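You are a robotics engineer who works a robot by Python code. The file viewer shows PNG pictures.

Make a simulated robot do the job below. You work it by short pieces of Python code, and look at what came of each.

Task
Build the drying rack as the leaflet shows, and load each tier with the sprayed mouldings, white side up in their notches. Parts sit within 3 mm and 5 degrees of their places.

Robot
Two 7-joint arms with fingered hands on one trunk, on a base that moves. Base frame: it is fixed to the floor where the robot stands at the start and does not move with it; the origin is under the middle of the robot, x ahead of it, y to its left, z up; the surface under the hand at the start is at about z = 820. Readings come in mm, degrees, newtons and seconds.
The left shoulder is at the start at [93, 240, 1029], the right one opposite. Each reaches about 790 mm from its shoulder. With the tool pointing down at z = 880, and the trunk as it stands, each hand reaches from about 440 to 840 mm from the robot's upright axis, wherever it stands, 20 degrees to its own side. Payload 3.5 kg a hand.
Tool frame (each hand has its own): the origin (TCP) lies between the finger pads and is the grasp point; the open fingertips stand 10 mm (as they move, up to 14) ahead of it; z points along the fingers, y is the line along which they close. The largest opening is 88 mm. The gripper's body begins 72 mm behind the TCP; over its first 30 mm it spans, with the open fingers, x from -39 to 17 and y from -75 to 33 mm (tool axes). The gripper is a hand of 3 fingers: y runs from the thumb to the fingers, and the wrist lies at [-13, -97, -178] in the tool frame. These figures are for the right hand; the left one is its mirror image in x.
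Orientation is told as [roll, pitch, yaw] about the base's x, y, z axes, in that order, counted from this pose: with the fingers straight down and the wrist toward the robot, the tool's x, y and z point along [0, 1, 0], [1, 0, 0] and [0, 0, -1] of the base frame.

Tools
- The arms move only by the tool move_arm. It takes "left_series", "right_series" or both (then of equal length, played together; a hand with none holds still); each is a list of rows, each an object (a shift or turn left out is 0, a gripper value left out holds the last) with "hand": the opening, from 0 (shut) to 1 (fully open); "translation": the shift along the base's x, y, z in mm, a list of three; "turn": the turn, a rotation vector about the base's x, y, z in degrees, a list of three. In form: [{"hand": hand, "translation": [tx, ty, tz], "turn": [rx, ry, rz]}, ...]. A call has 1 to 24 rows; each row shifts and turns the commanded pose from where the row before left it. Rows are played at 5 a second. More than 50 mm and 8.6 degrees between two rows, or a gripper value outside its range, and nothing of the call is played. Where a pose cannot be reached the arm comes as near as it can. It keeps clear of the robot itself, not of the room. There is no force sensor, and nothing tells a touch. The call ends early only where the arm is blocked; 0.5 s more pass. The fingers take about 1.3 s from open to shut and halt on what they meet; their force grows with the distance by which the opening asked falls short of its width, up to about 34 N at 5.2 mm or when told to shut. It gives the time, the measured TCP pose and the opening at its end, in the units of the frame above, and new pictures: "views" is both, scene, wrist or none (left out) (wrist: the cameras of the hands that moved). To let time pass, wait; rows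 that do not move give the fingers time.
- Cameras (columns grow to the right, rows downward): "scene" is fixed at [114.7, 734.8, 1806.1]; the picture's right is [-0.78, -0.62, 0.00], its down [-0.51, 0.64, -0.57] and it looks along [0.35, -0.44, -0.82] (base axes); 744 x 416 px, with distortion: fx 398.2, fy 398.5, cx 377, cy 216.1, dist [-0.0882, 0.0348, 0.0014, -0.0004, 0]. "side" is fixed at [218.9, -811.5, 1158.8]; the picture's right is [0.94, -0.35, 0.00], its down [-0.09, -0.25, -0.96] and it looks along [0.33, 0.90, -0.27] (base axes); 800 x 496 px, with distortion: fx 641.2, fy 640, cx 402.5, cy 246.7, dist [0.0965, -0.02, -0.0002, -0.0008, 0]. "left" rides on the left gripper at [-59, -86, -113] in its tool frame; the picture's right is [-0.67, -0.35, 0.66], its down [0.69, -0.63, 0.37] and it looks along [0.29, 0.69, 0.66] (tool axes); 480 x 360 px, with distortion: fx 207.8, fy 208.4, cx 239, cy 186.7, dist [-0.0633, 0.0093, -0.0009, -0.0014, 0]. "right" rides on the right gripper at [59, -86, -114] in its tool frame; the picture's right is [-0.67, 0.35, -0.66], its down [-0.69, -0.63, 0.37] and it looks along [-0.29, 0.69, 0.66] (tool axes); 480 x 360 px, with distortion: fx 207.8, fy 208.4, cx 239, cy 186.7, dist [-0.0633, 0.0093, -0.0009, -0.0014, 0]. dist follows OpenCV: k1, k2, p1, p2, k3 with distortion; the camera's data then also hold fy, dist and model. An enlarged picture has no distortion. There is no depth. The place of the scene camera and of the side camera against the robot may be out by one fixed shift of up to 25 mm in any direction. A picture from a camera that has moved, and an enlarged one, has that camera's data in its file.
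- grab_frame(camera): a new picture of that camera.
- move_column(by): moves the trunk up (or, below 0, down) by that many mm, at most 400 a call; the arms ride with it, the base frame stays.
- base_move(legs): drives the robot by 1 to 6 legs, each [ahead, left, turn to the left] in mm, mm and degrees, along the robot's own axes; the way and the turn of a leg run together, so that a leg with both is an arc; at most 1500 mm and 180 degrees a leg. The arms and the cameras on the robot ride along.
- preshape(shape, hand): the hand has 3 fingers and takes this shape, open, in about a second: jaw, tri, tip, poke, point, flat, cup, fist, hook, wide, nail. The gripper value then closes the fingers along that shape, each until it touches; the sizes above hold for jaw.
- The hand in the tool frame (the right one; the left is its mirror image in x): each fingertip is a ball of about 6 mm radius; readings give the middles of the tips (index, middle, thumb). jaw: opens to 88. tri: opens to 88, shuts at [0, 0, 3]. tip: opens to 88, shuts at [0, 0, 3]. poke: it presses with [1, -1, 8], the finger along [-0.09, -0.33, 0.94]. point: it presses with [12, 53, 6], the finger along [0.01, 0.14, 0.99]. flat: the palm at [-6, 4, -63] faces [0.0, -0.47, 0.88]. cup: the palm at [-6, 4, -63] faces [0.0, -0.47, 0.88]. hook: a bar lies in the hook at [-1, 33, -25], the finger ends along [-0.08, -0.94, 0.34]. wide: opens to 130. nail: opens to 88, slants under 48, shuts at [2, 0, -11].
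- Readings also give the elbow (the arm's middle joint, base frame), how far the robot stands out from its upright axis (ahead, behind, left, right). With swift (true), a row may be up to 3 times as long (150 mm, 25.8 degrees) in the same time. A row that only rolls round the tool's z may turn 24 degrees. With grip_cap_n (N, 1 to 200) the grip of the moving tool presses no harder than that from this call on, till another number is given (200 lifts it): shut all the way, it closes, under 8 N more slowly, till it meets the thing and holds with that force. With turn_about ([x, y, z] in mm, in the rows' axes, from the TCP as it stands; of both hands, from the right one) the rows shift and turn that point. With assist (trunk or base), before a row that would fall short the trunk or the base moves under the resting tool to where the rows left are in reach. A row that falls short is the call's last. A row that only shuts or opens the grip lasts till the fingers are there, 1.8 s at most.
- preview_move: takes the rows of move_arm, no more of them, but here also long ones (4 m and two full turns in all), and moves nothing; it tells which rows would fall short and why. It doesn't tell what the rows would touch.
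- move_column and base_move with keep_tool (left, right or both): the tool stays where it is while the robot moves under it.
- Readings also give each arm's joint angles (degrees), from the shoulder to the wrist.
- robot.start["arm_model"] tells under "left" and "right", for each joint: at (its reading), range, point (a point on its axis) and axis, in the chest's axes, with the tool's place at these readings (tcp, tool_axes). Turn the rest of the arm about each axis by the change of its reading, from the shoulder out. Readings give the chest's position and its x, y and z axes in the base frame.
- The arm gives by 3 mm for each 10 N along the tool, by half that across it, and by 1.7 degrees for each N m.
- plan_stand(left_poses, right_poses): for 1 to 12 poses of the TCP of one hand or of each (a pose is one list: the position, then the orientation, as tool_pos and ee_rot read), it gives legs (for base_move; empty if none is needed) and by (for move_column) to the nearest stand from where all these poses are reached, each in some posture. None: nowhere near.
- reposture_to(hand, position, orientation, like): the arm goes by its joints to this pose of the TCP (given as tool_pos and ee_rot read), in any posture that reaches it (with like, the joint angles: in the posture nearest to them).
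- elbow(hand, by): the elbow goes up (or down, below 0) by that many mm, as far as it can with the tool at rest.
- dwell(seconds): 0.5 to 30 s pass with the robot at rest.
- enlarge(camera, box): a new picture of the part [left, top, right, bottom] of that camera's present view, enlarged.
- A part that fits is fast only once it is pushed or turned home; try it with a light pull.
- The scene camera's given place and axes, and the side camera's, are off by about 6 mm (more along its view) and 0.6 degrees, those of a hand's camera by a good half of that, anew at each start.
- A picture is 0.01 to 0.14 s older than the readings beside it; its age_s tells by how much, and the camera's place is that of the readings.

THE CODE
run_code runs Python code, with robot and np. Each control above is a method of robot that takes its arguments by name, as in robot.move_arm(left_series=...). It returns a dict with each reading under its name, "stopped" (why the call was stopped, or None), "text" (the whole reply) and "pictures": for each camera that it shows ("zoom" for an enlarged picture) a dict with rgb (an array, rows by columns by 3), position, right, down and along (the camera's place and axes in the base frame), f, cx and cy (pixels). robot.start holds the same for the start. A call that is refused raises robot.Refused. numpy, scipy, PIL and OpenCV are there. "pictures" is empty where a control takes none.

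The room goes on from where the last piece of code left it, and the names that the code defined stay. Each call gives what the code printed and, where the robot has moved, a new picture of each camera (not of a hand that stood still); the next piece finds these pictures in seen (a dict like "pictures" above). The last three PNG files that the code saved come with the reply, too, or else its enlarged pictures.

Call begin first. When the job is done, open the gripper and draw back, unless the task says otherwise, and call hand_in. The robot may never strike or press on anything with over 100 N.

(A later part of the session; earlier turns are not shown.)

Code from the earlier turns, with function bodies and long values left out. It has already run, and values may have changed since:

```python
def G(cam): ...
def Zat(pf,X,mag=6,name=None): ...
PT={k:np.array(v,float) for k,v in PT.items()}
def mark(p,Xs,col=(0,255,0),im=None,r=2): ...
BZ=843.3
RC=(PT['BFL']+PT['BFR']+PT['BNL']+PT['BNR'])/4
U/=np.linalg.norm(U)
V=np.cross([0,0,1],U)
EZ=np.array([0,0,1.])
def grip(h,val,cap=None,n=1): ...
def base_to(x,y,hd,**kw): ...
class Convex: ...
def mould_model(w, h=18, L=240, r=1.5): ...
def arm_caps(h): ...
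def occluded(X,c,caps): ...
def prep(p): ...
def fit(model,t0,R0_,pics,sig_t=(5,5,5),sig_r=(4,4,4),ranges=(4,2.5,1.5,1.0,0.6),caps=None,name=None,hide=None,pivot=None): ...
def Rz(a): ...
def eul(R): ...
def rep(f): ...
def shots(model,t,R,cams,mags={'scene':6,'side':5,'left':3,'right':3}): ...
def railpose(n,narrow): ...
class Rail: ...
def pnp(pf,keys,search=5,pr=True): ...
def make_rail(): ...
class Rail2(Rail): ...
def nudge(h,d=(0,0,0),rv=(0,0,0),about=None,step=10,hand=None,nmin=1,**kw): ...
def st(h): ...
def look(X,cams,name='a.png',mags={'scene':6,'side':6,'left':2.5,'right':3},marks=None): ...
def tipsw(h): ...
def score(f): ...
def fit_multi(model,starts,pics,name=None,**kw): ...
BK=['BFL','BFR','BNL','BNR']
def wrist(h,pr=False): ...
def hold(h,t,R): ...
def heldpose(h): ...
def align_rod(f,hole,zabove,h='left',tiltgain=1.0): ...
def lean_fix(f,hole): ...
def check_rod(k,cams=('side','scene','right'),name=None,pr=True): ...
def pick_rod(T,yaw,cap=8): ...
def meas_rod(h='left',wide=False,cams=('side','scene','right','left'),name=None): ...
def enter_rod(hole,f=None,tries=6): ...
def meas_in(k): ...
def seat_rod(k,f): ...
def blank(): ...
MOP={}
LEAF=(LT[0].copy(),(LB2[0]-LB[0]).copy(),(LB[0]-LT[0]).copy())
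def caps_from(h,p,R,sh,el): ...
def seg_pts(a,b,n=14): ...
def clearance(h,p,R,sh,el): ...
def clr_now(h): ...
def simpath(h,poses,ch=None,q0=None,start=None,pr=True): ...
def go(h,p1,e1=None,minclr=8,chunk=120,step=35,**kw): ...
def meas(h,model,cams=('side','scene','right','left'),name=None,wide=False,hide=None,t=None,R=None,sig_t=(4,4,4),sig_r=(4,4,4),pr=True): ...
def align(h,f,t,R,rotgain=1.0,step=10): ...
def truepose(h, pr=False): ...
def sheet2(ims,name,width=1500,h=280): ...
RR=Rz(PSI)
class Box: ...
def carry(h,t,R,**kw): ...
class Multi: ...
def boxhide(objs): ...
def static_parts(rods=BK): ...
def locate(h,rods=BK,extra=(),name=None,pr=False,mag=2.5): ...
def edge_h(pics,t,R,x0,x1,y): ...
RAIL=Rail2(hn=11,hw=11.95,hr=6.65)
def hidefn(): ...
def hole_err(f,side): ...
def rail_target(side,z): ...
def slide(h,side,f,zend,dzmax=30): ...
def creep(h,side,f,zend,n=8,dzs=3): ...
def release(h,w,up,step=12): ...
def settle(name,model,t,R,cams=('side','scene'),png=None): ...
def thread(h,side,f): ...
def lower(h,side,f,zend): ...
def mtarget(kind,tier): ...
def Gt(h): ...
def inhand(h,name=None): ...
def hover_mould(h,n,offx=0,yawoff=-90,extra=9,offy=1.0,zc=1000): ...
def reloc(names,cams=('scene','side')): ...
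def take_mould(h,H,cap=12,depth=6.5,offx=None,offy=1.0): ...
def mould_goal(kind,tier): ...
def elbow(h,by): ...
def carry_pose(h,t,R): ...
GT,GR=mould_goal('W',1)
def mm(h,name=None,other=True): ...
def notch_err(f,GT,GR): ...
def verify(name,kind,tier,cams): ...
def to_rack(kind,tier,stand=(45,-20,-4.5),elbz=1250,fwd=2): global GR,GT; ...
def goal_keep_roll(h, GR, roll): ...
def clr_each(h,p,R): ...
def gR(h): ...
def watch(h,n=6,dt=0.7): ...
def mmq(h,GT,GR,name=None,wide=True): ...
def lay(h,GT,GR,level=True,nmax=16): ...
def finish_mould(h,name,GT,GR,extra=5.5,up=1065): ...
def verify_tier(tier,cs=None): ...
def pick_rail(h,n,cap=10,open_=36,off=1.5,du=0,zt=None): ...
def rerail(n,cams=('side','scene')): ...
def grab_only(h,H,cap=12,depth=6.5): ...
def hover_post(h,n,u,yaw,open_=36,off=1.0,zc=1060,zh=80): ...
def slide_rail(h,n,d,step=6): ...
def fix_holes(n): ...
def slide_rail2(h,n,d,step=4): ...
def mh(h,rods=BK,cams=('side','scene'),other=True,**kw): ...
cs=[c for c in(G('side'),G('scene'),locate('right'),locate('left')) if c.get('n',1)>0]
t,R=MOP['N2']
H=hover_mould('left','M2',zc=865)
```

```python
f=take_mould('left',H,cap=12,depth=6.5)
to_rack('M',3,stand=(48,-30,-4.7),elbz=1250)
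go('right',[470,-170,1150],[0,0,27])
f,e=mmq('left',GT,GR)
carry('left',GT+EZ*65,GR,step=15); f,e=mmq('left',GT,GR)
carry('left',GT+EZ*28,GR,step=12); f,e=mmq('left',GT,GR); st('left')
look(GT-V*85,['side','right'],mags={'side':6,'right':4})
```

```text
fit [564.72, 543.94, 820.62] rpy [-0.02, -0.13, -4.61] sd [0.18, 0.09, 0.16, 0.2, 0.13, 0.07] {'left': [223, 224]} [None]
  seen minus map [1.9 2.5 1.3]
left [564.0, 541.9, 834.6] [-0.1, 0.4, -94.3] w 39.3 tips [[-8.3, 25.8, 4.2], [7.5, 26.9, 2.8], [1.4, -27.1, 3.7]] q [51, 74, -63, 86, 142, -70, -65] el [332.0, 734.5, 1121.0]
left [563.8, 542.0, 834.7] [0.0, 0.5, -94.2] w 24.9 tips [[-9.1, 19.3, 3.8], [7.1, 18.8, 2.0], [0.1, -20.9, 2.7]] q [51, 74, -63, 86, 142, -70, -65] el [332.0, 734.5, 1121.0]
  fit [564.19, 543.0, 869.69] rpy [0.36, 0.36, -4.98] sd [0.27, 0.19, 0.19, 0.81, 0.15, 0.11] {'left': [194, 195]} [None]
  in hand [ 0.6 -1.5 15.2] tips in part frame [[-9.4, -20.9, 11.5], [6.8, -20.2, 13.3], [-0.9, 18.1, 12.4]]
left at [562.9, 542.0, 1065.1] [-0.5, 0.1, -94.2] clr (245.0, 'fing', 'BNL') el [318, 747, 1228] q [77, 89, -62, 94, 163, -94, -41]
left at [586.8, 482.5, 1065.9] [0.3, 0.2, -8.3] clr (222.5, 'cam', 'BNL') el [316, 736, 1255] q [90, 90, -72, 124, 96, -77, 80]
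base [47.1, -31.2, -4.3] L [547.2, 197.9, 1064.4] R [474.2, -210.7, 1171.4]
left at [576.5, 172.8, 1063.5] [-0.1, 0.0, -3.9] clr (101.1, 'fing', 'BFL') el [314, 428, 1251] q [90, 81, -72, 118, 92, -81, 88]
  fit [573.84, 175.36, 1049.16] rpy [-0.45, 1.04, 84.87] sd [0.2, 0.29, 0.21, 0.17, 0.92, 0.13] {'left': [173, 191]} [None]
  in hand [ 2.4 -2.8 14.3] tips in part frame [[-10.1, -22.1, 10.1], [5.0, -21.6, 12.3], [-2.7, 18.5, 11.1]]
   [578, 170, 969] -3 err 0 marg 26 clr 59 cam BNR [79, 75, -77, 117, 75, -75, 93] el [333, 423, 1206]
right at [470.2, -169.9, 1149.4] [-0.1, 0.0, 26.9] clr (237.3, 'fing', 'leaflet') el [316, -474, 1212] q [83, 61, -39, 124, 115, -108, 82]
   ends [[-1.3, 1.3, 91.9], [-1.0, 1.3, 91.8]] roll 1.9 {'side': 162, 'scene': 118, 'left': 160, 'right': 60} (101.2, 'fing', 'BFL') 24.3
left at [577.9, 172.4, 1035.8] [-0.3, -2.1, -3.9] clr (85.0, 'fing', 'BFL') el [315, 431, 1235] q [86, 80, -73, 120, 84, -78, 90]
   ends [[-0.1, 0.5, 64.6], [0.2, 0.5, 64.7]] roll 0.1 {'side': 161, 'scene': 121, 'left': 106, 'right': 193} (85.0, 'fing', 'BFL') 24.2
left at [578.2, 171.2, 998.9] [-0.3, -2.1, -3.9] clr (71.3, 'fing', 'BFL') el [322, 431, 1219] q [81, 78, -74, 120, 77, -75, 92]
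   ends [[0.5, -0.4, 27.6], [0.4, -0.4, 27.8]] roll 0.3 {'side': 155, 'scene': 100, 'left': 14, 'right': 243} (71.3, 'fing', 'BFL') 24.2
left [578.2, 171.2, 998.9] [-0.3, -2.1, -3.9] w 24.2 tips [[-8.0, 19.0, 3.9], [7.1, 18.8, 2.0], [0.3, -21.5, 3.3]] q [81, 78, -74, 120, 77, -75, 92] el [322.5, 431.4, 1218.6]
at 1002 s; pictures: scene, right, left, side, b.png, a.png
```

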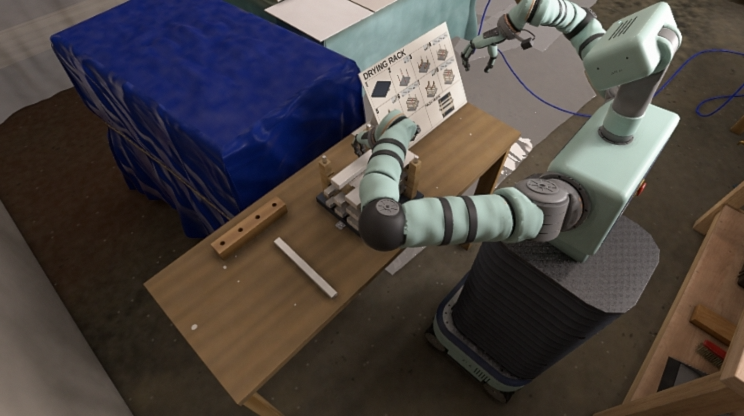

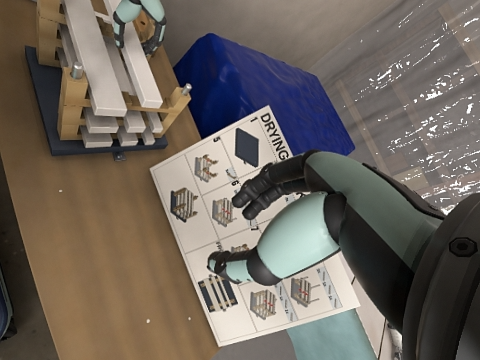

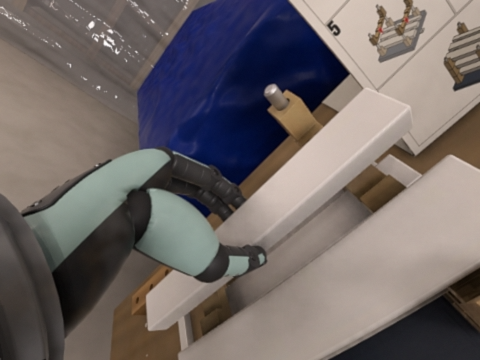

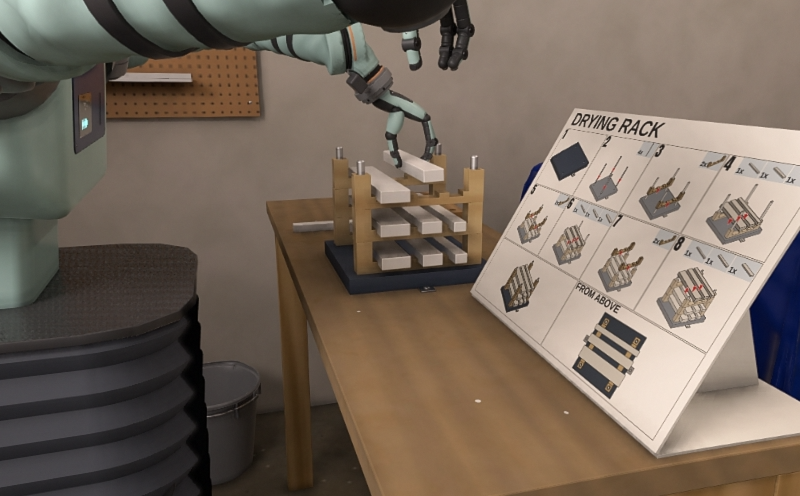

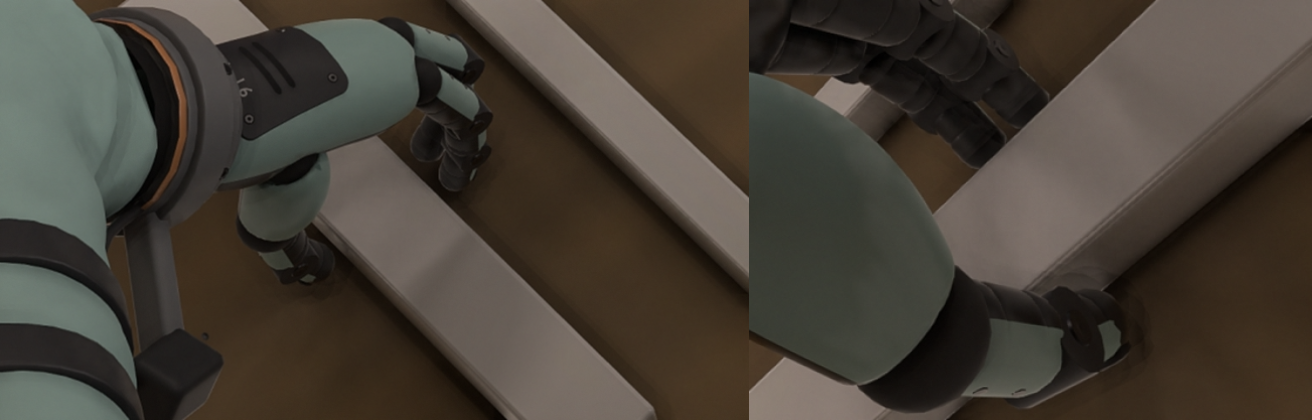

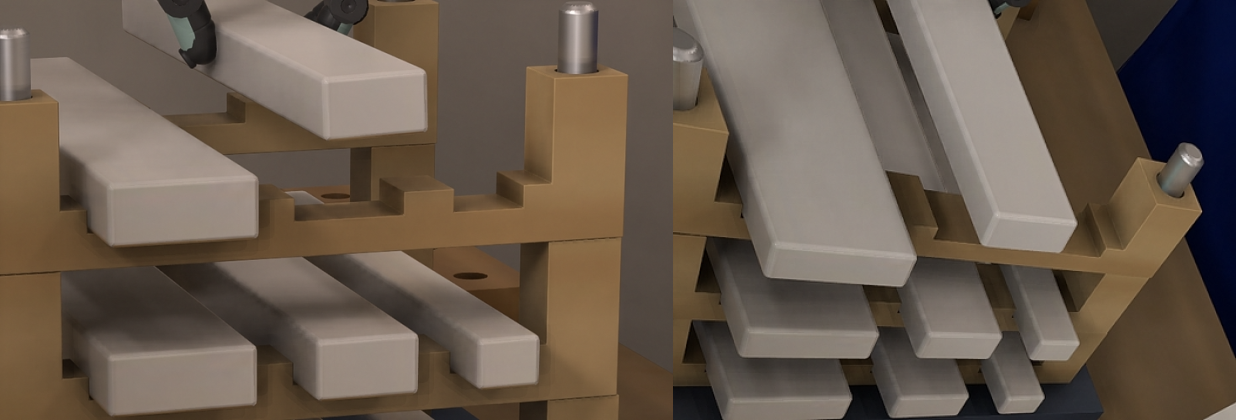

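```python
f,e=lay('left',GT,GR); look(GT-V*85,['side','right'],mags={'side':8,'right':5})
```

```text
ends [[0.4, -0.3, 27.6], [0.4, -0.3, 27.9]] roll 0.3 {'side': 151, 'scene': 98, 'left': 16, 'right': 242} (71.3, 'fing', 'BFL') 24.2
   ends [[0.8, -0.8, 9.2], [0.4, -0.8, 9.8]] roll -1.4 {'side': 148, 'scene': 119, 'left': 126, 'right': 218} (67.9, 'cam', 'BNR') 24.2
   ends [[1.0, 0.1, 4.9], [0.8, 0.1, 5.5]] roll -1.9 {'side': 131, 'scene': 88, 'left': 147, 'right': 192} (63.5, 'cam', 'BNR') 24.2
   ends [[-0.2, 0.5, 0.3], [-0.5, 0.5, 0.2]] roll -0.6 {'side': 97, 'scene': 67, 'left': 124, 'right': 141} (58.7, 'cam', 'BNR') 24.2
at 1005 s; pictures: scene, left, side, a.png
```

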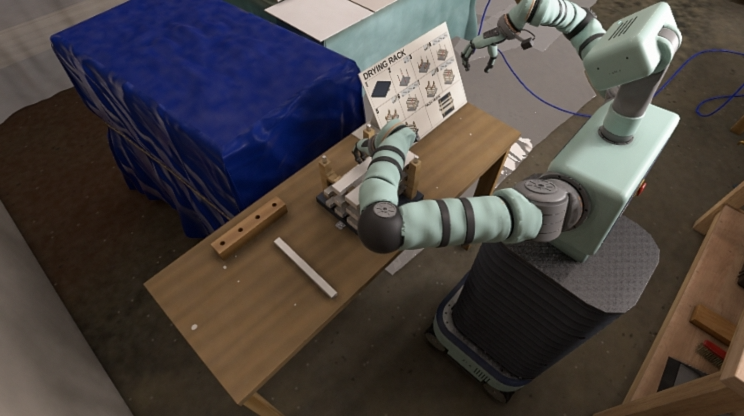

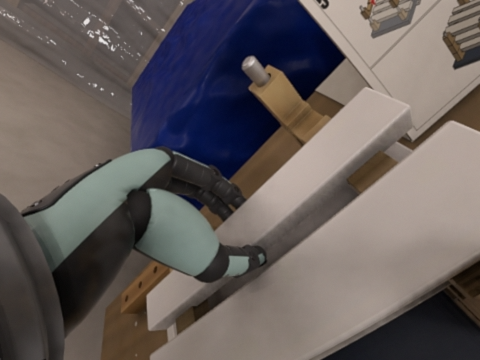

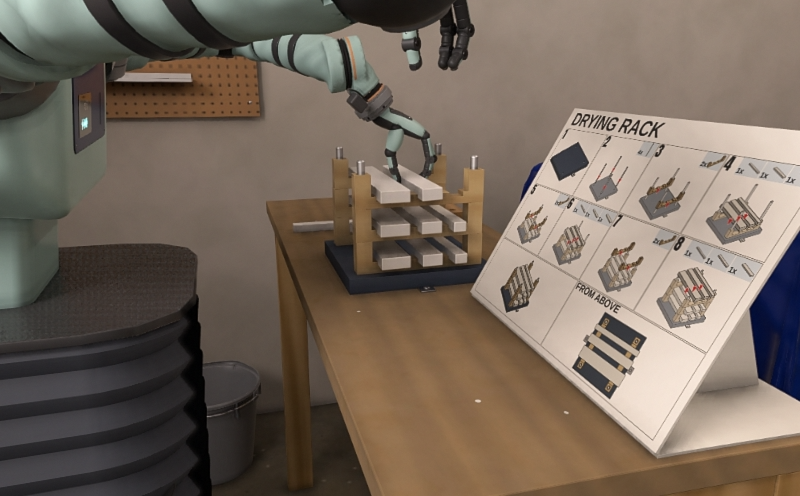

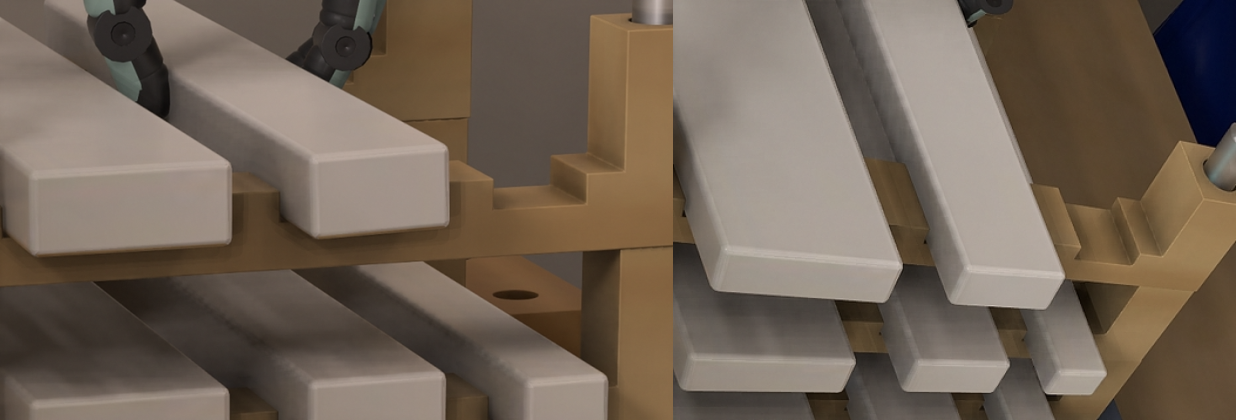

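```python
finish_mould('left','M@3',GT,GR,extra=4)
go('left',[545,200,1110],[0,0,-8])
cs=[c for c in(G('side'),G('scene'),locate('right'),locate('left')) if c.get('n',1)>0]; verify('M@3','M',3,cs); verify('W@3','W',3,cs)
reloc(['N2'])
go('right',[470,-200,1170],[0,0,25])
base_to(82,215,-4.7)
H=hover_mould('left','N2',extra=8)
f=take_mould('left',H,cap=8,depth=5.3)
```

```text
open 35.0 [[-7.3, 24.1, 2.6], [7.2, 23.7, 4.4], [0.3, -25.5, 3.8]] -2.8
left at [577.0, 172.2, 1065.7] [0.1, -1.6, -3.8] clr (103.8, 'fing', 'BFL') el [314, 432, 1247] q [88, 81, -71, 119, 91, -82, 89]
left at [545.0, 201.4, 1109.2] [-0.3, -0.2, -7.9] clr (134.6, 'thumb', 'BNL') el [275, 453, 1266] q [91, 90, -67, 122, 103, -82, 78]
  fit [574.92, 173.18, 954.03] rpy [1.22, 0.05, 85.28] sd [0.11, 0.12, 0.09, 0.06, 0.39, 0.04] {'side': [97, 124], 'scene': [81, 198], 'right': [204, 307], 'left': [63, 323]} [None, None, 1322, 1145]
M@3 error (fwd,left,up) [-0.8, 0.56, -0.3] deg [0.04, 1.22, -0.27]
  fit [518.91, 176.68, 953.56] rpy [0.57, 0.24, 85.31] sd [0.07, 0.13, 0.12, 0.08, 0.34, 0.04] {'side': [70, 127], 'scene': [19, 107], 'right': [115, 258], 'left': [260, 311]} [None, None, 1322, 1145]
W@3 error (fwd,left,up) [-0.42, -0.31, -0.76] deg [-0.19, 0.59, -0.24]
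N2 [ 0. -0.  0.] -5.22 {'scene': [268, 275], 'side': [38, 72]}
right at [467.6, -200.3, 1170.4] [0.1, 0.1, 25.1] clr (247.3, 'fing', 'leaflet') el [296, -494, 1220] q [83, 66, -35, 122, 120, -109, 80]
base [80.7, 214.5, -4.2] L [580.3, 447.4, 1109.6] R [502.8, 46.9, 1170.5]
left at [556.0, 463.6, 1080.0] [0.0, -0.2, -95.3] clr (181.6, 'fing', 'BNL') el [324, 697, 1228] q [75, 84, -58, 96, 159, -92, -35]
left at [555.2, 462.6, 861.6] [0.1, 0.0, -95.3] clr (130.6, 'fore', 'table') el [330, 689, 1124] q [51, 72, -59, 91, 137, -71, -56]
  fit [556.75, 465.76, 819.85] rpy [-0.01, -0.04, -5.18] sd [0.21, 0.11, 0.21, 0.2, 0.15, 0.09] {'left': [239, 243]} [None]
  seen minus map [1.  1.5 0.5] pnp minus reading [0. 0. 0.]
  fit [556.74, 465.76, 819.84] rpy [-0.01, -0.05, -5.17] sd [0.21, 0.11, 0.21, 0.2, 0.15, 0.09] {'left': [236, 242]} [None]
  seen minus map [1.  1.5 0.5]
left [554.9, 464.3, 834.7] [0.2, 0.0, -95.3] w 28.6 tips [[-6.8, 19.9, 2.9], [7.7, 19.1, 2.4], [0.1, -19.9, 1.4]] q [49, 69, -59, 88, 135, -69, -60] el [332.1, 683.7, 1108.7]
left [554.8, 464.1, 834.8] [0.2, 0.0, -95.3] w 16.7 tips [[-7.2, 13.0, 2.8], [7.9, 13.3, 2.3], [-0.2, -15.2, 1.9]] q [49, 69, -59, 88, 135, -69, -59] el [332.1, 683.7, 1108.7]
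  fit [558.56, 465.9, 869.5] rpy [0.6, 0.49, -4.1] sd [0.34, 0.25, 0.23, 1.59, 0.25, 0.15] {'left': [183, 183]} [None]
  in hand [ 1.6 -1.8 13.1] tips in part frame [[-9.3, -14.6, 10.3], [5.8, -15.2, 11.0], [-1.7, 13.5, 11.1]]
at 1027 s; pictures: scene, right, left, side, b.png, a.png
```

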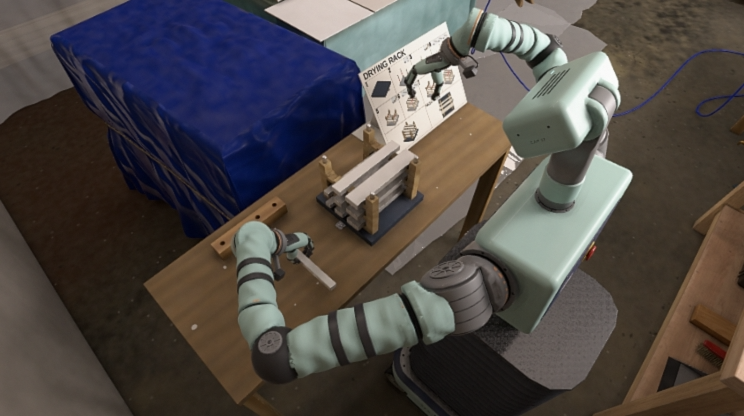

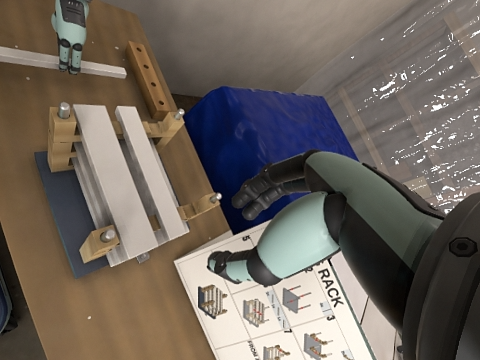

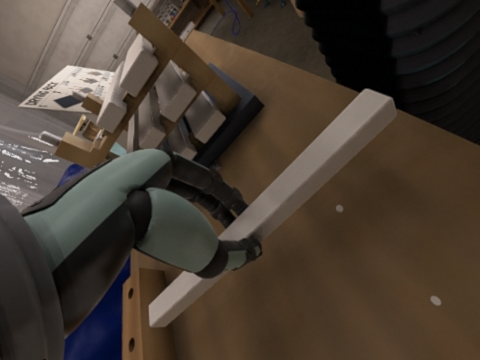

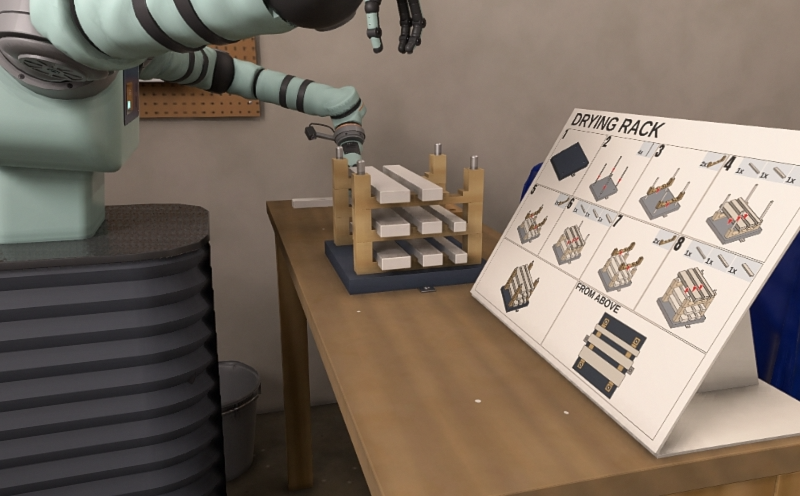

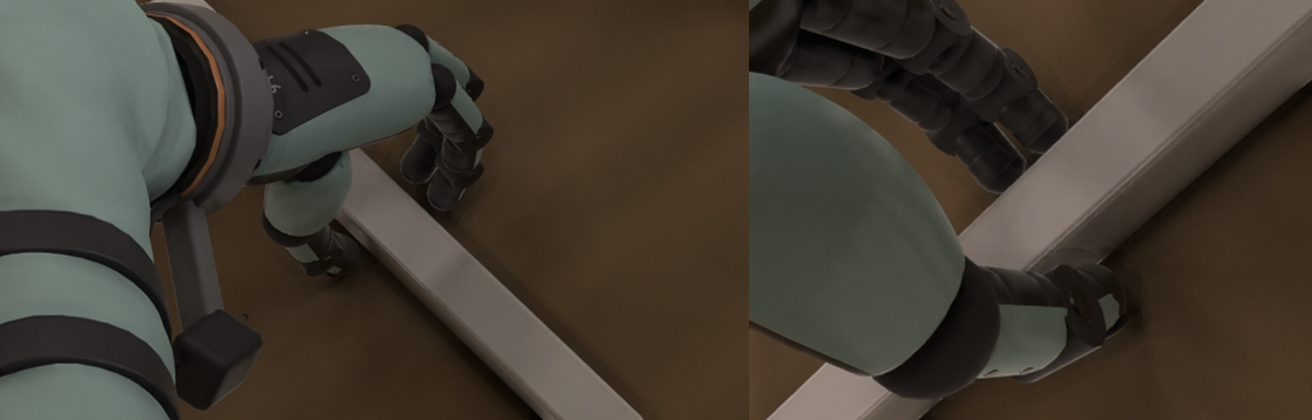

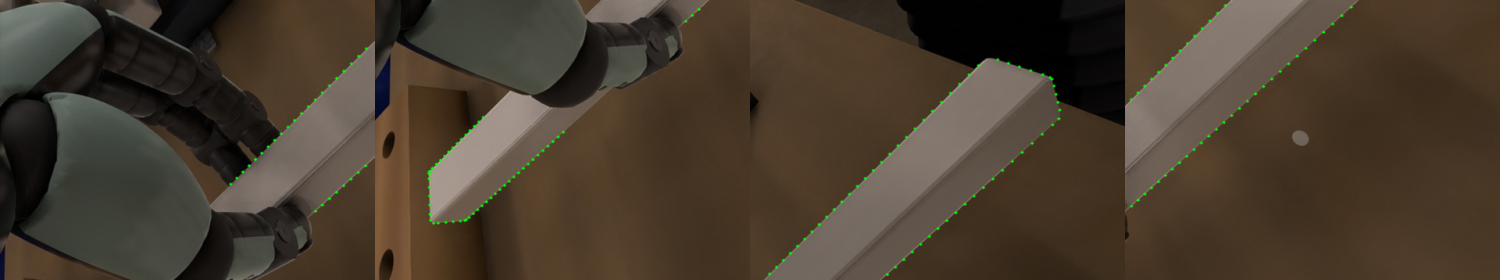

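```python
to_rack('N',3,stand=(52,-40,-4.7),elbz=1250)
go('right',[470,-170,1150],[0,0,27])
f,e=mmq('left',GT,GR)
carry('left',GT+EZ*65-U*5,GR,step=15); f,e=mmq('left',GT,GR)
carry('left',GT+EZ*28-U*1,GR,step=12); f,e=mmq('left',GT,GR); st('left')
look(GT-V*85,['side','right'],mags={'side':6,'right':4})
```

```text
left at [557.0, 464.6, 1064.5] [0.2, -0.1, -95.3] clr (175.5, 'fing', 'BNL') el [323, 699, 1215] q [70, 83, -52, 97, 156, -92, -35]
left at [580.0, 443.5, 1066.3] [-0.1, 0.0, -8.1] clr (189.5, 'fing', 'BFL') el [313, 702, 1244] q [79, 88, -62, 124, 94, -79, 80]
base [52.8, -40.0, -4.2] L [551.0, 187.4, 1066.3] R [474.4, -210.5, 1169.4]
left at [619.0, 169.1, 1059.0] [0.8, -0.6, -5.8] clr (93.5, 'fing', 'BFL') el [336, 412, 1221] q [84, 76, -64, 109, 92, -83, 79]
elbow [333.2, 409.7, 1244.9] [89, 77, -73, 109, 91, -77, 79] [620.2, 168.4, 1057.2]
  fit [618.6, 170.6, 1043.88] rpy [-1.71, -0.75, 84.28] sd [0.2, 0.35, 0.25, 0.29, 1.47, 0.16] {'left': [176, 179]} [None]
  in hand [ 1.8 -1.9 13.3] tips in part frame [[-9.1, -15.1, 10.2], [4.8, -15.2, 10.3], [-1.6, 12.4, 10.0]]
   [621, 167, 968] -4 err 0 marg 35 clr 61 palm BFL [79, 72, -77, 107, 78, -69, 82] el [347, 402, 1202]
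right at [468.2, -169.9, 1149.5] [0.2, -0.1, 27.0] clr (239.1, 'fing', 'leaflet') el [323, -486, 1213] q [84, 60, -40, 125, 114, -108, 85]
   ends [[-0.5, 1.6, 91.5], [-3.4, 1.6, 89.1]] roll 1.3 {'side': 132, 'scene': 153, 'left': 148, 'right': 6} (94.1, 'fing', 'BFL') 15.0
left at [617.5, 167.0, 1033.8] [0.1, -1.8, -4.9] clr (78.1, 'fing', 'BFR') el [333, 411, 1232] q [86, 77, -74, 111, 85, -74, 83]
   ends [[-4.5, -0.9, 65.6], [-4.0, -0.9, 65.0]] roll -0.5 {'side': 127, 'scene': 20, 'left': 130, 'right': 180} (78.1, 'fing', 'BFR') 15.1
left at [620.4, 167.3, 997.8] [-0.2, -1.4, -4.9] clr (64.1, 'fing', 'BFL') el [335, 414, 1216] q [81, 75, -75, 110, 79, -71, 83]
   ends [[-1.7, 1.1, 29.0], [-1.1, 1.1, 29.3]] roll 0.6 {'side': 115, 'scene': 90, 'left': 101, 'right': 225} (64.1, 'fing', 'BFL') 15.1
left [620.4, 167.3, 997.8] [-0.2, -1.4, -4.9] w 15.1 tips [[-7.2, 13.0, 2.8], [6.7, 13.0, 2.7], [0.2, -14.5, 3.6]] q [81, 75, -75, 110, 79, -71, 83] el [334.8, 413.5, 1216.0]
at 1042 s; pictures: scene, right, left, side, a.png
```

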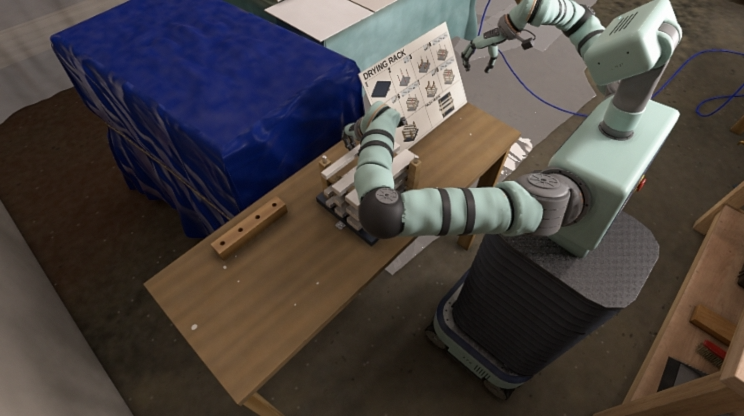

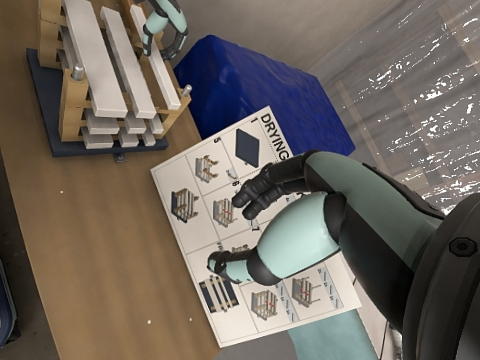

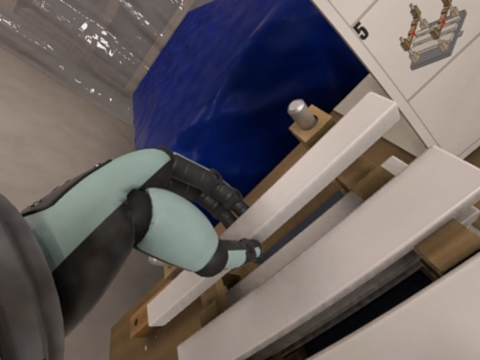

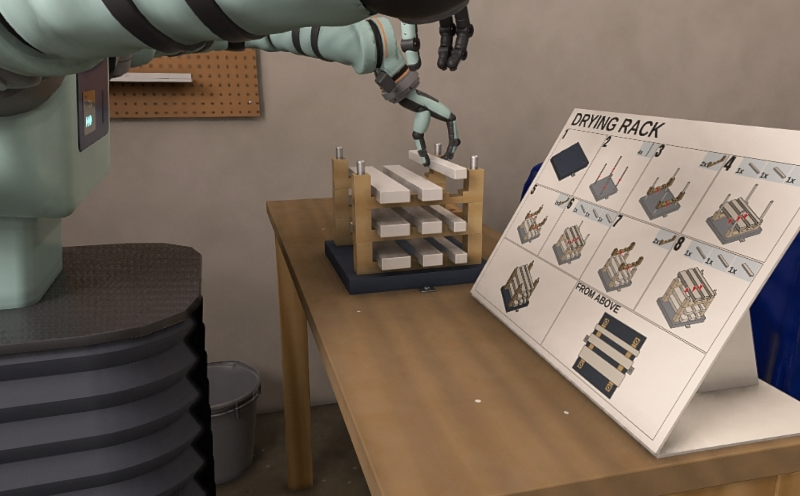

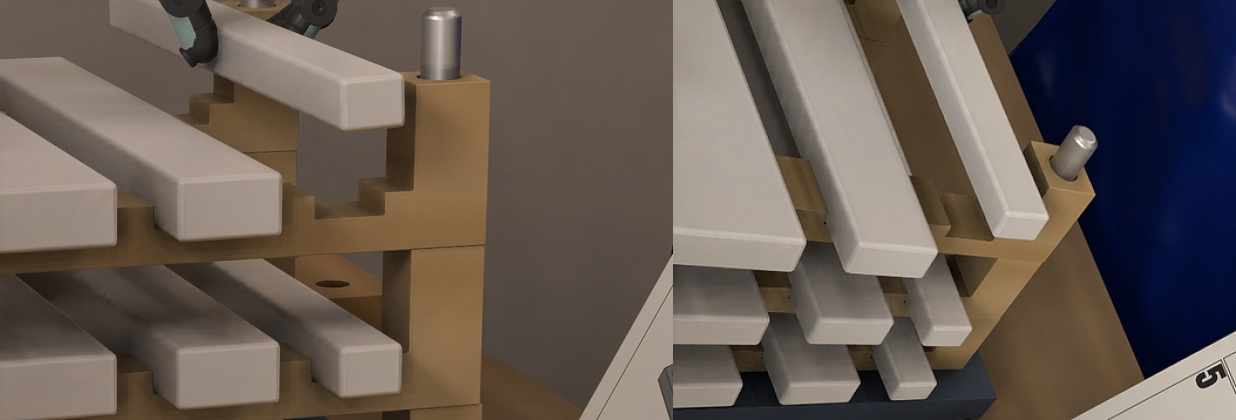

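```python
f,e=lay('left',GT,GR); look(GT-V*85,['side','right'],mags={'side':8,'right':5})
```

```text
ends [[-2.0, 1.1, 29.1], [-1.4, 1.1, 29.5]] roll 1.6 {'side': 105, 'scene': 91, 'left': 94, 'right': 208} (64.1, 'fing', 'BFL') 15.1
   ends [[0.6, -0.0, 4.8], [-0.6, 0.1, 12.5]] roll 0.2 {'side': 97, 'scene': 89, 'left': 156, 'right': 193} (61.9, 'fing', 'BFL') 14.1
   ends [[1.1, -0.3, 3.0], [0.1, -0.2, 8.3]] roll 0.2 {'side': 79, 'scene': 84, 'left': 104, 'right': 136} (60.7, 'fing', 'BFR') 14.1
   ends [[0.3, -0.1, -0.2], [0.2, -0.1, 1.4]] roll -0.8 {'side': 68, 'scene': 52, 'left': 148, 'right': 179} (60.7, 'fing', 'BFR') 14.1
   ends [[-0.2, -0.7, 0.1], [-1.3, -0.7, 1.4]] roll -3.7 {'side': 66, 'scene': 113, 'left': 94, 'right': 148} (60.4, 'fing', 'BFR') 14.1
   ends [[-0.9, 0.7, -0.1], [-0.4, 0.7, -0.1]] roll 0.7 {'side': 70, 'scene': 95, 'left': 98, 'right': 143} (61.0, 'fing', 'BFR') 14.8
at 1046 s; pictures: scene, left, side, a.png
```

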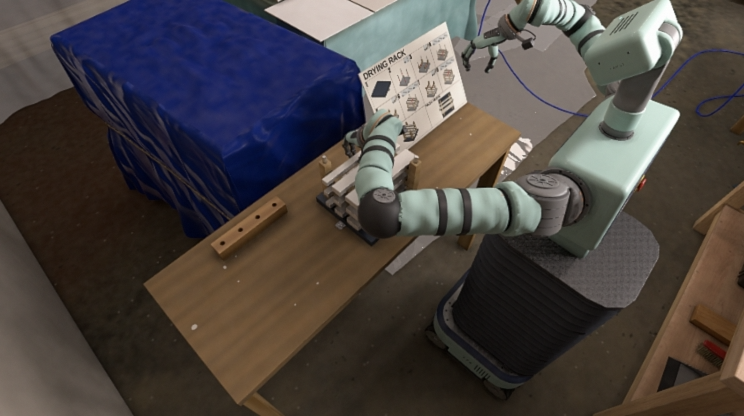

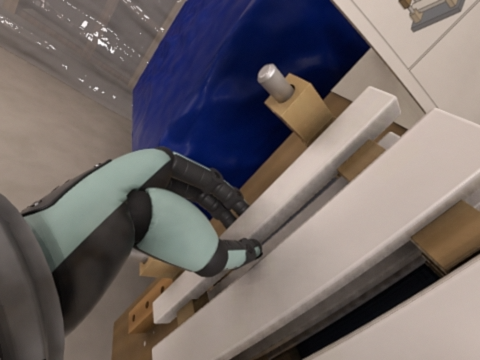

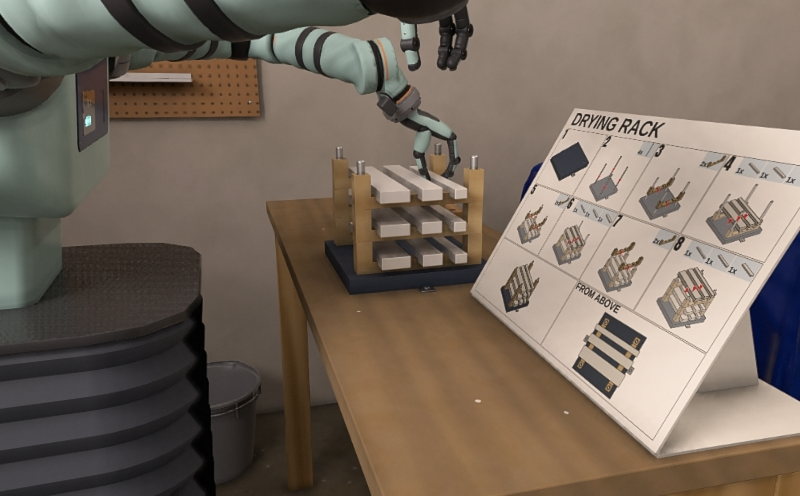

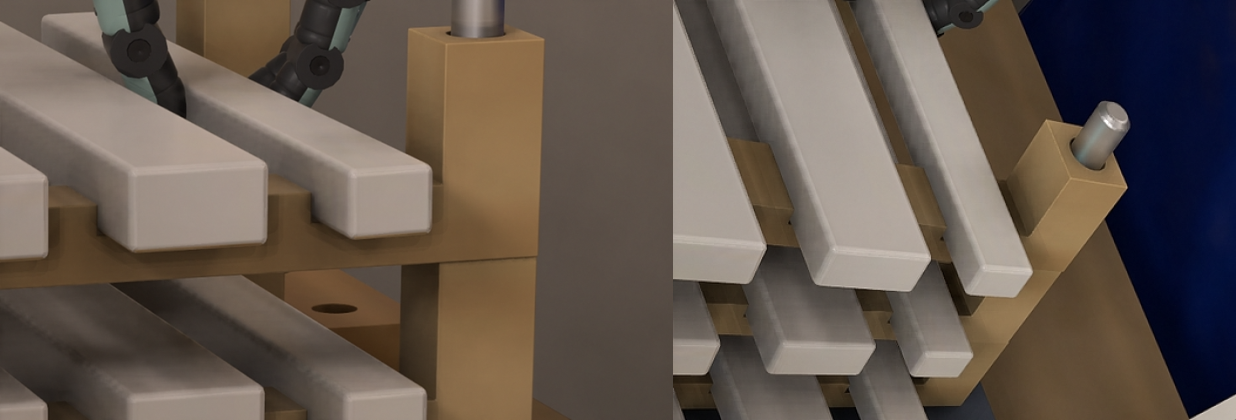

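```python
finish_mould('left','N@3',GT,GR,extra=3.5)
go('left',[500,215,1130],[0,0,-8])
verify_tier(3)
look(RC+EZ*85,['side','right','left'],'b.png',mags={'side':3.6,'right':2.2,'left':1.3})
```

```text
open 21.5 [[-7.3, 16.8, 2.7], [6.5, 16.6, 4.1], [0.4, -18.7, 3.9]] -3.0
left at [621.3, 167.6, 1064.4] [2.6, -1.3, -3.9] clr (97.8, 'fing', 'BFR') el [337, 403, 1247] q [89, 76, -72, 109, 90, -82, 83]
left at [499.4, 215.3, 1129.9] [0.2, -0.6, -8.1] clr (145.5, 'fing', 'BNL') el [220, 464, 1284] q [92, 102, -65, 131, 108, -81, 76]
  fit [518.42, 176.63, 953.9] rpy [1.07, 0.16, 85.3] sd [0.11, 0.13, 0.13, 0.08, 0.36, 0.04] {'side': [98, 127], 'scene': [7, 201], 'right': [241, 261], 'left': [235, 330]} [None, None, 1160, 1013]
W@3 error (fwd,left,up) [-0.9, -0.39, -0.42] deg [-0.08, 1.07, -0.24]
  fit [574.61, 173.03, 954.07] rpy [2.38, 0.1, 85.38] sd [0.13, 0.13, 0.11, 0.07, 0.43, 0.05] {'side': [93, 124], 'scene': [7, 245], 'right': [258, 307], 'left': [247, 392]} [None, None, 1160, 1013]
M@3 error (fwd,left,up) [-1.11, 0.38, -0.25] deg [0.09, 2.38, -0.17]
  fit [618.52, 169.65, 954.1] rpy [2.93, 0.07, 85.6] sd [0.16, 0.12, 0.11, 0.08, 0.74, 0.06] {'side': [92, 111], 'scene': [15, 253], 'right': [161, 288], 'left': [233, 242]} [None, None, 1160, 1013]
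N@3 error (fwd,left,up) [-1.06, 0.43, -0.23] deg [0.16, 2.93, 0.05]
at 1053 s; pictures: scene, left, side, b.png
```

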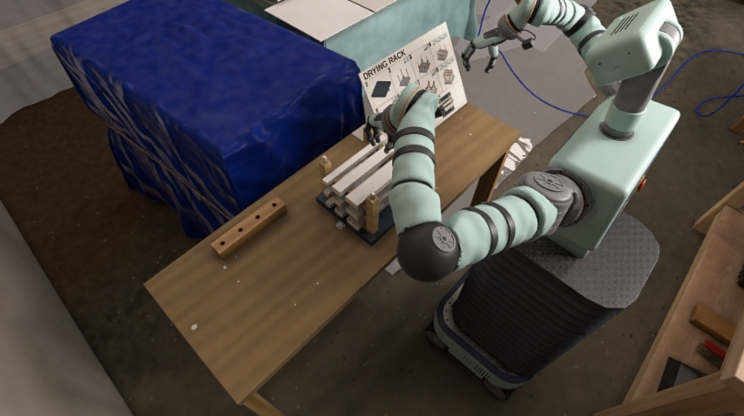

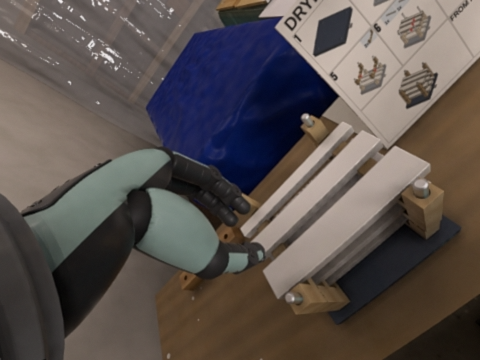

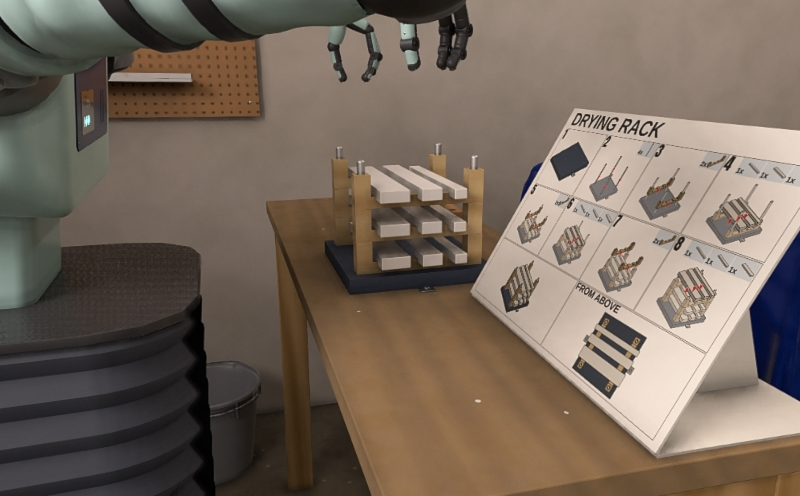

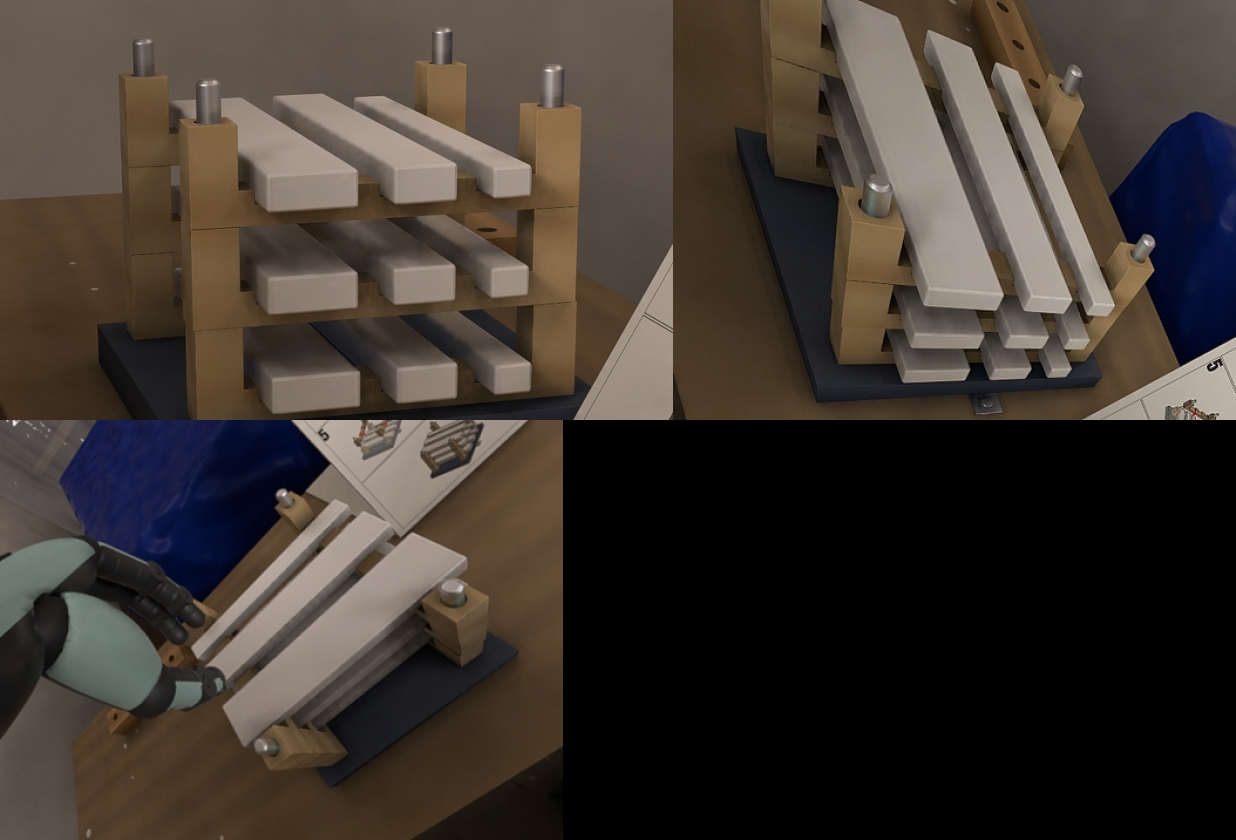

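```python
go('left',[520,400,1130],[0,0,-40]); go('left',[560,420,1040],[0,0,-70])
cs=[c for c in(G('side'),G('scene'),locate('right'),locate('left')) if c.get('n',1)>0]; print(len(cs))
import io,contextlib
buf=io.StringIO()
with contextlib.redirect_stdout(buf):
    for i in(1,2,3):
        for s in'LR': settle(s+str(i),RAIL,rail_target(s,BZ+50*(i-1)),RR,cams=cs)
    for i in(1,2,3): verify_tier(i,cs)
print('\n'.join(l for l in buf.getvalue().splitlines() if 'error' in l))
for k in BK:
    try: check_rod(k)
    except Exception as e: print(k,e)
look(RC+V*100+EZ*80,['left','scene'],'a.png',mags={'left':1.6,'scene':4})
o,e1,e2=LEAF
sheet2([Zat(G('right'),o+e1*0.5+e2*0.6,1.8)['rgb'],Zat(G('side'),o+e1*0.6+e2*0.6,2.2)['rgb']],'b.png',h=520)
```

```text
left at [521.4, 401.8, 1130.8] [-0.4, 0.1, -40.2] clr (179.2, 'fing', 'BNL') el [166, 473, 1282] q [82, 112, -72, 93, 152, -76, -18]
left at [559.9, 418.7, 1037.9] [0.1, -0.1, -70.1] clr (139.3, 'fing', 'BNL') el [251, 467, 1218] q [64, 93, -59, 69, 165, -95, -50]
4
L1 error (fwd,left,up) [-0.43, -0.66, 0.27] deg [-0.87, 0.1, -0.02]
R1 error (fwd,left,up) [0.69, 0.37, 0.42] deg [-0.57, 0.0, -0.08]
L2 error (fwd,left,up) [-0.42, -0.64, -0.23] deg [-0.27, 0.21, 0.01]
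R2 error (fwd,left,up) [-0.38, -0.13, 0.37] deg [0.35, -0.05, 0.01]
L3 error (fwd,left,up) [-0.25, -0.21, -0.17] deg [-0.08, -0.06, 0.01]
R3 error (fwd,left,up) [-0.26, -0.52, 0.04] deg [-0.39, 0.05, -0.26]
W@1 error (fwd,left,up) [-0.45, -0.42, 0.03] deg [-0.03, 0.93, 0.01]
M@1 error (fwd,left,up) [-0.97, -0.9, -0.05] deg [-0.15, 0.82, 0.26]
N@1 error (fwd,left,up) [-0.53, -1.06, -0.03] deg [-0.17, 1.53, 0.52]
W@2 error (fwd,left,up) [-1.44, -0.69, -0.03] deg [-0.08, 1.01, -0.15]
M@2 error (fwd,left,up) [-1.52, -0.37, -0.1] deg [-0.26, 0.83, -0.26]
N@2 error (fwd,left,up) [-1.08, -0.91, 0.05] deg [-0.06, 1.69, -0.57]
W@3 error (fwd,left,up) [-1.19, -0.53, -0.2] deg [-0.03, 0.67, 0.02]
M@3 error (fwd,left,up) [-1.01, 0.53, -0.36] deg [0.09, 1.74, -0.07]
N@3 error (fwd,left,up) [-0.92, 0.63, -0.32] deg [0.15, 2.68, 0.05]
BFL top-hole [-2.46, 2.48, 173.54] foot [-1.66, 3.5] {'side': [6, 19], 'scene': [24, 34], 'right': [9, 24]}
BFR top-hole [0.45, -0.02, 170.04] foot [-0.43, -3.99] {'side': [0, 15], 'scene': [21, 28], 'right': [22, 22]}
BNL top-hole [0.0, 0.29, 169.11] foot [-1.44, -0.06] {'side': [15, 16], 'scene': [20, 30]}
BNR top-hole [0.08, -0.28, 169.96] foot [1.43, -0.31] {'side': [2, 15], 'scene': [24, 30], 'right': [22, 27]}
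at 1057 s; pictures: scene, left, side, a.png, b.png
```

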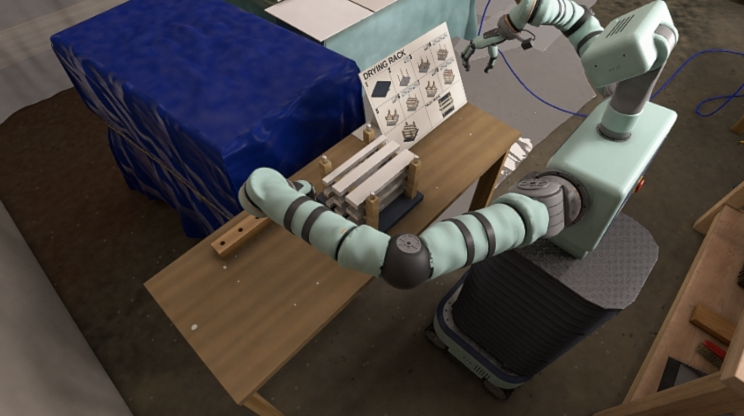

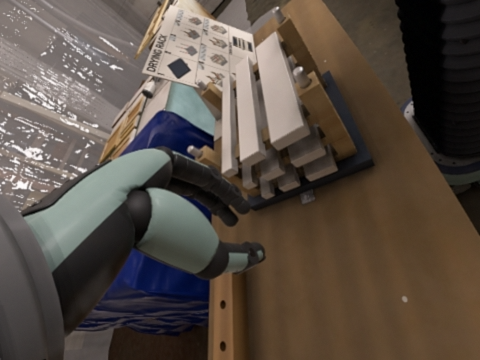

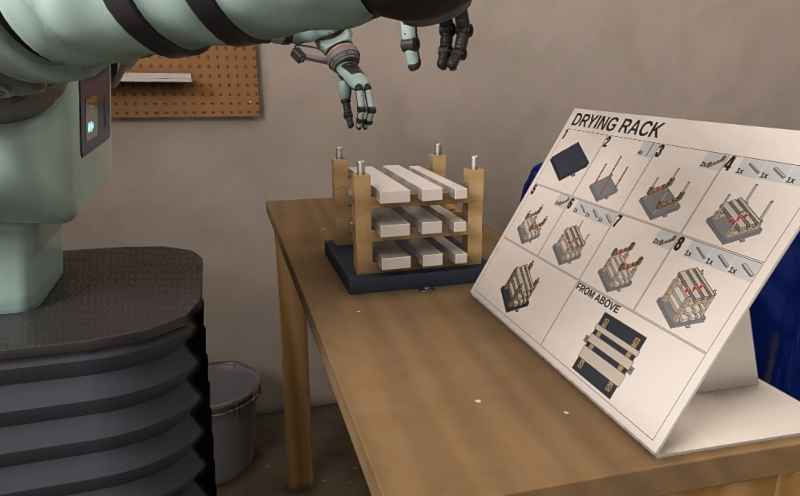

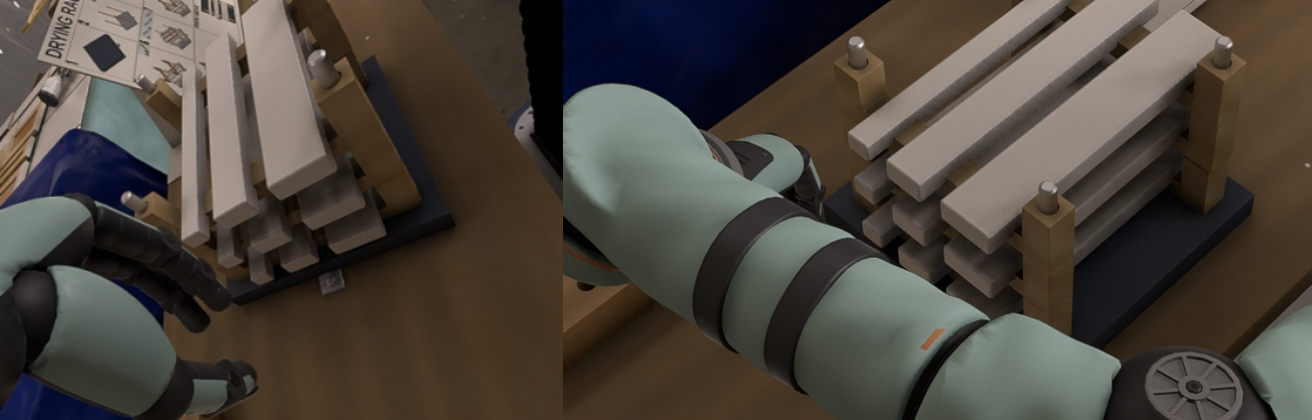

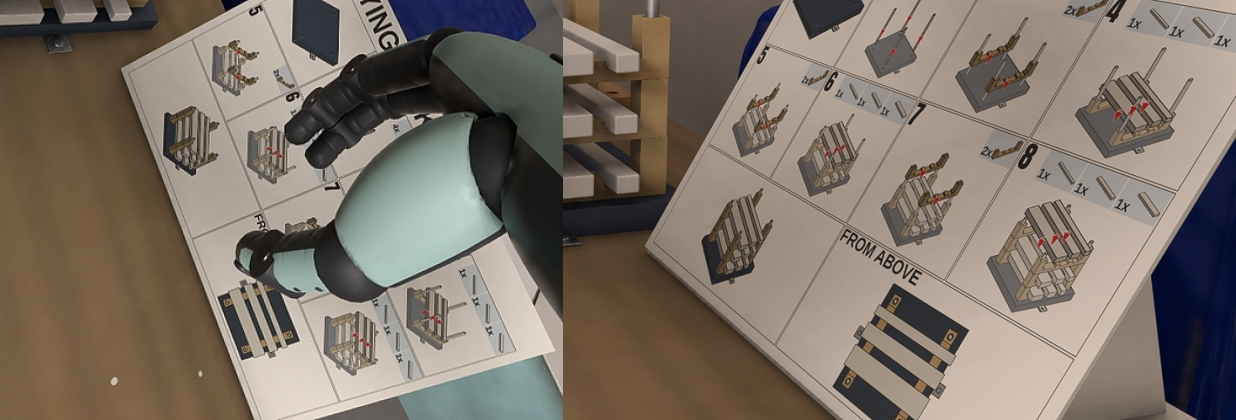

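```python
go('left',[540,420,1140],[0,0,-40]); go('left',[500,330,1170],[0,0,-20],hand=1.0); go('right',[470,-220,1180],[0,0,25],hand=1.0)
ims=[]
for k in BK:
    top=PT[k]+EZ*170
    for c,m in(('side',14),('scene',14),('right',7)):
        cam=G(c) if c!='right' else locate('right')
        pz=Zat(cam,top-EZ*8,m)
        if pz is not None and k in('BFL','BFR'): ims.append(mark(pz,[top,top-EZ*20]))
sheet2(ims,'a.png',h=280)
for k in BK: check_rod(k,cams=('side','scene'))
```

```text
left at [538.8, 419.5, 1140.1] [0.1, 0.4, -39.8] clr (202.3, 'fing', 'BNL') el [188, 473, 1272] q [69, 108, -55, 85, 153, -82, -16]
left at [500.5, 329.4, 1170.1] [0.3, -0.1, -20.0] clr (182.4, 'fing', 'BNL') el [147, 470, 1295] q [70, 117, -46, 112, 134, -72, 26]
right at [469.7, -219.4, 1182.1] [0.0, -0.1, 25.1] clr (250.2, 'fing', 'leaflet') el [289, -509, 1225] q [84, 69, -35, 122, 122, -108, 78]
BFL top-hole [0.02, 0.37, 170.26] foot [-0.33, -2.67] {'side': [12, 15], 'scene': [22, 31]}
BFR top-hole [-0.12, -0.01, 169.69] foot [-0.32, -0.13] {'side': [11, 15]}
BNL top-hole [-0.04, 0.5, 169.58] foot [-0.4, -3.53] {'side': [13, 15], 'scene': [19, 30]}
BNR top-hole [0.01, 0.45, 170.77] foot [-0.21, 0.51] {'side': [13, 17], 'scene': [11, 11]}
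at 1074 s; pictures: scene, right, left, side, a.png
```

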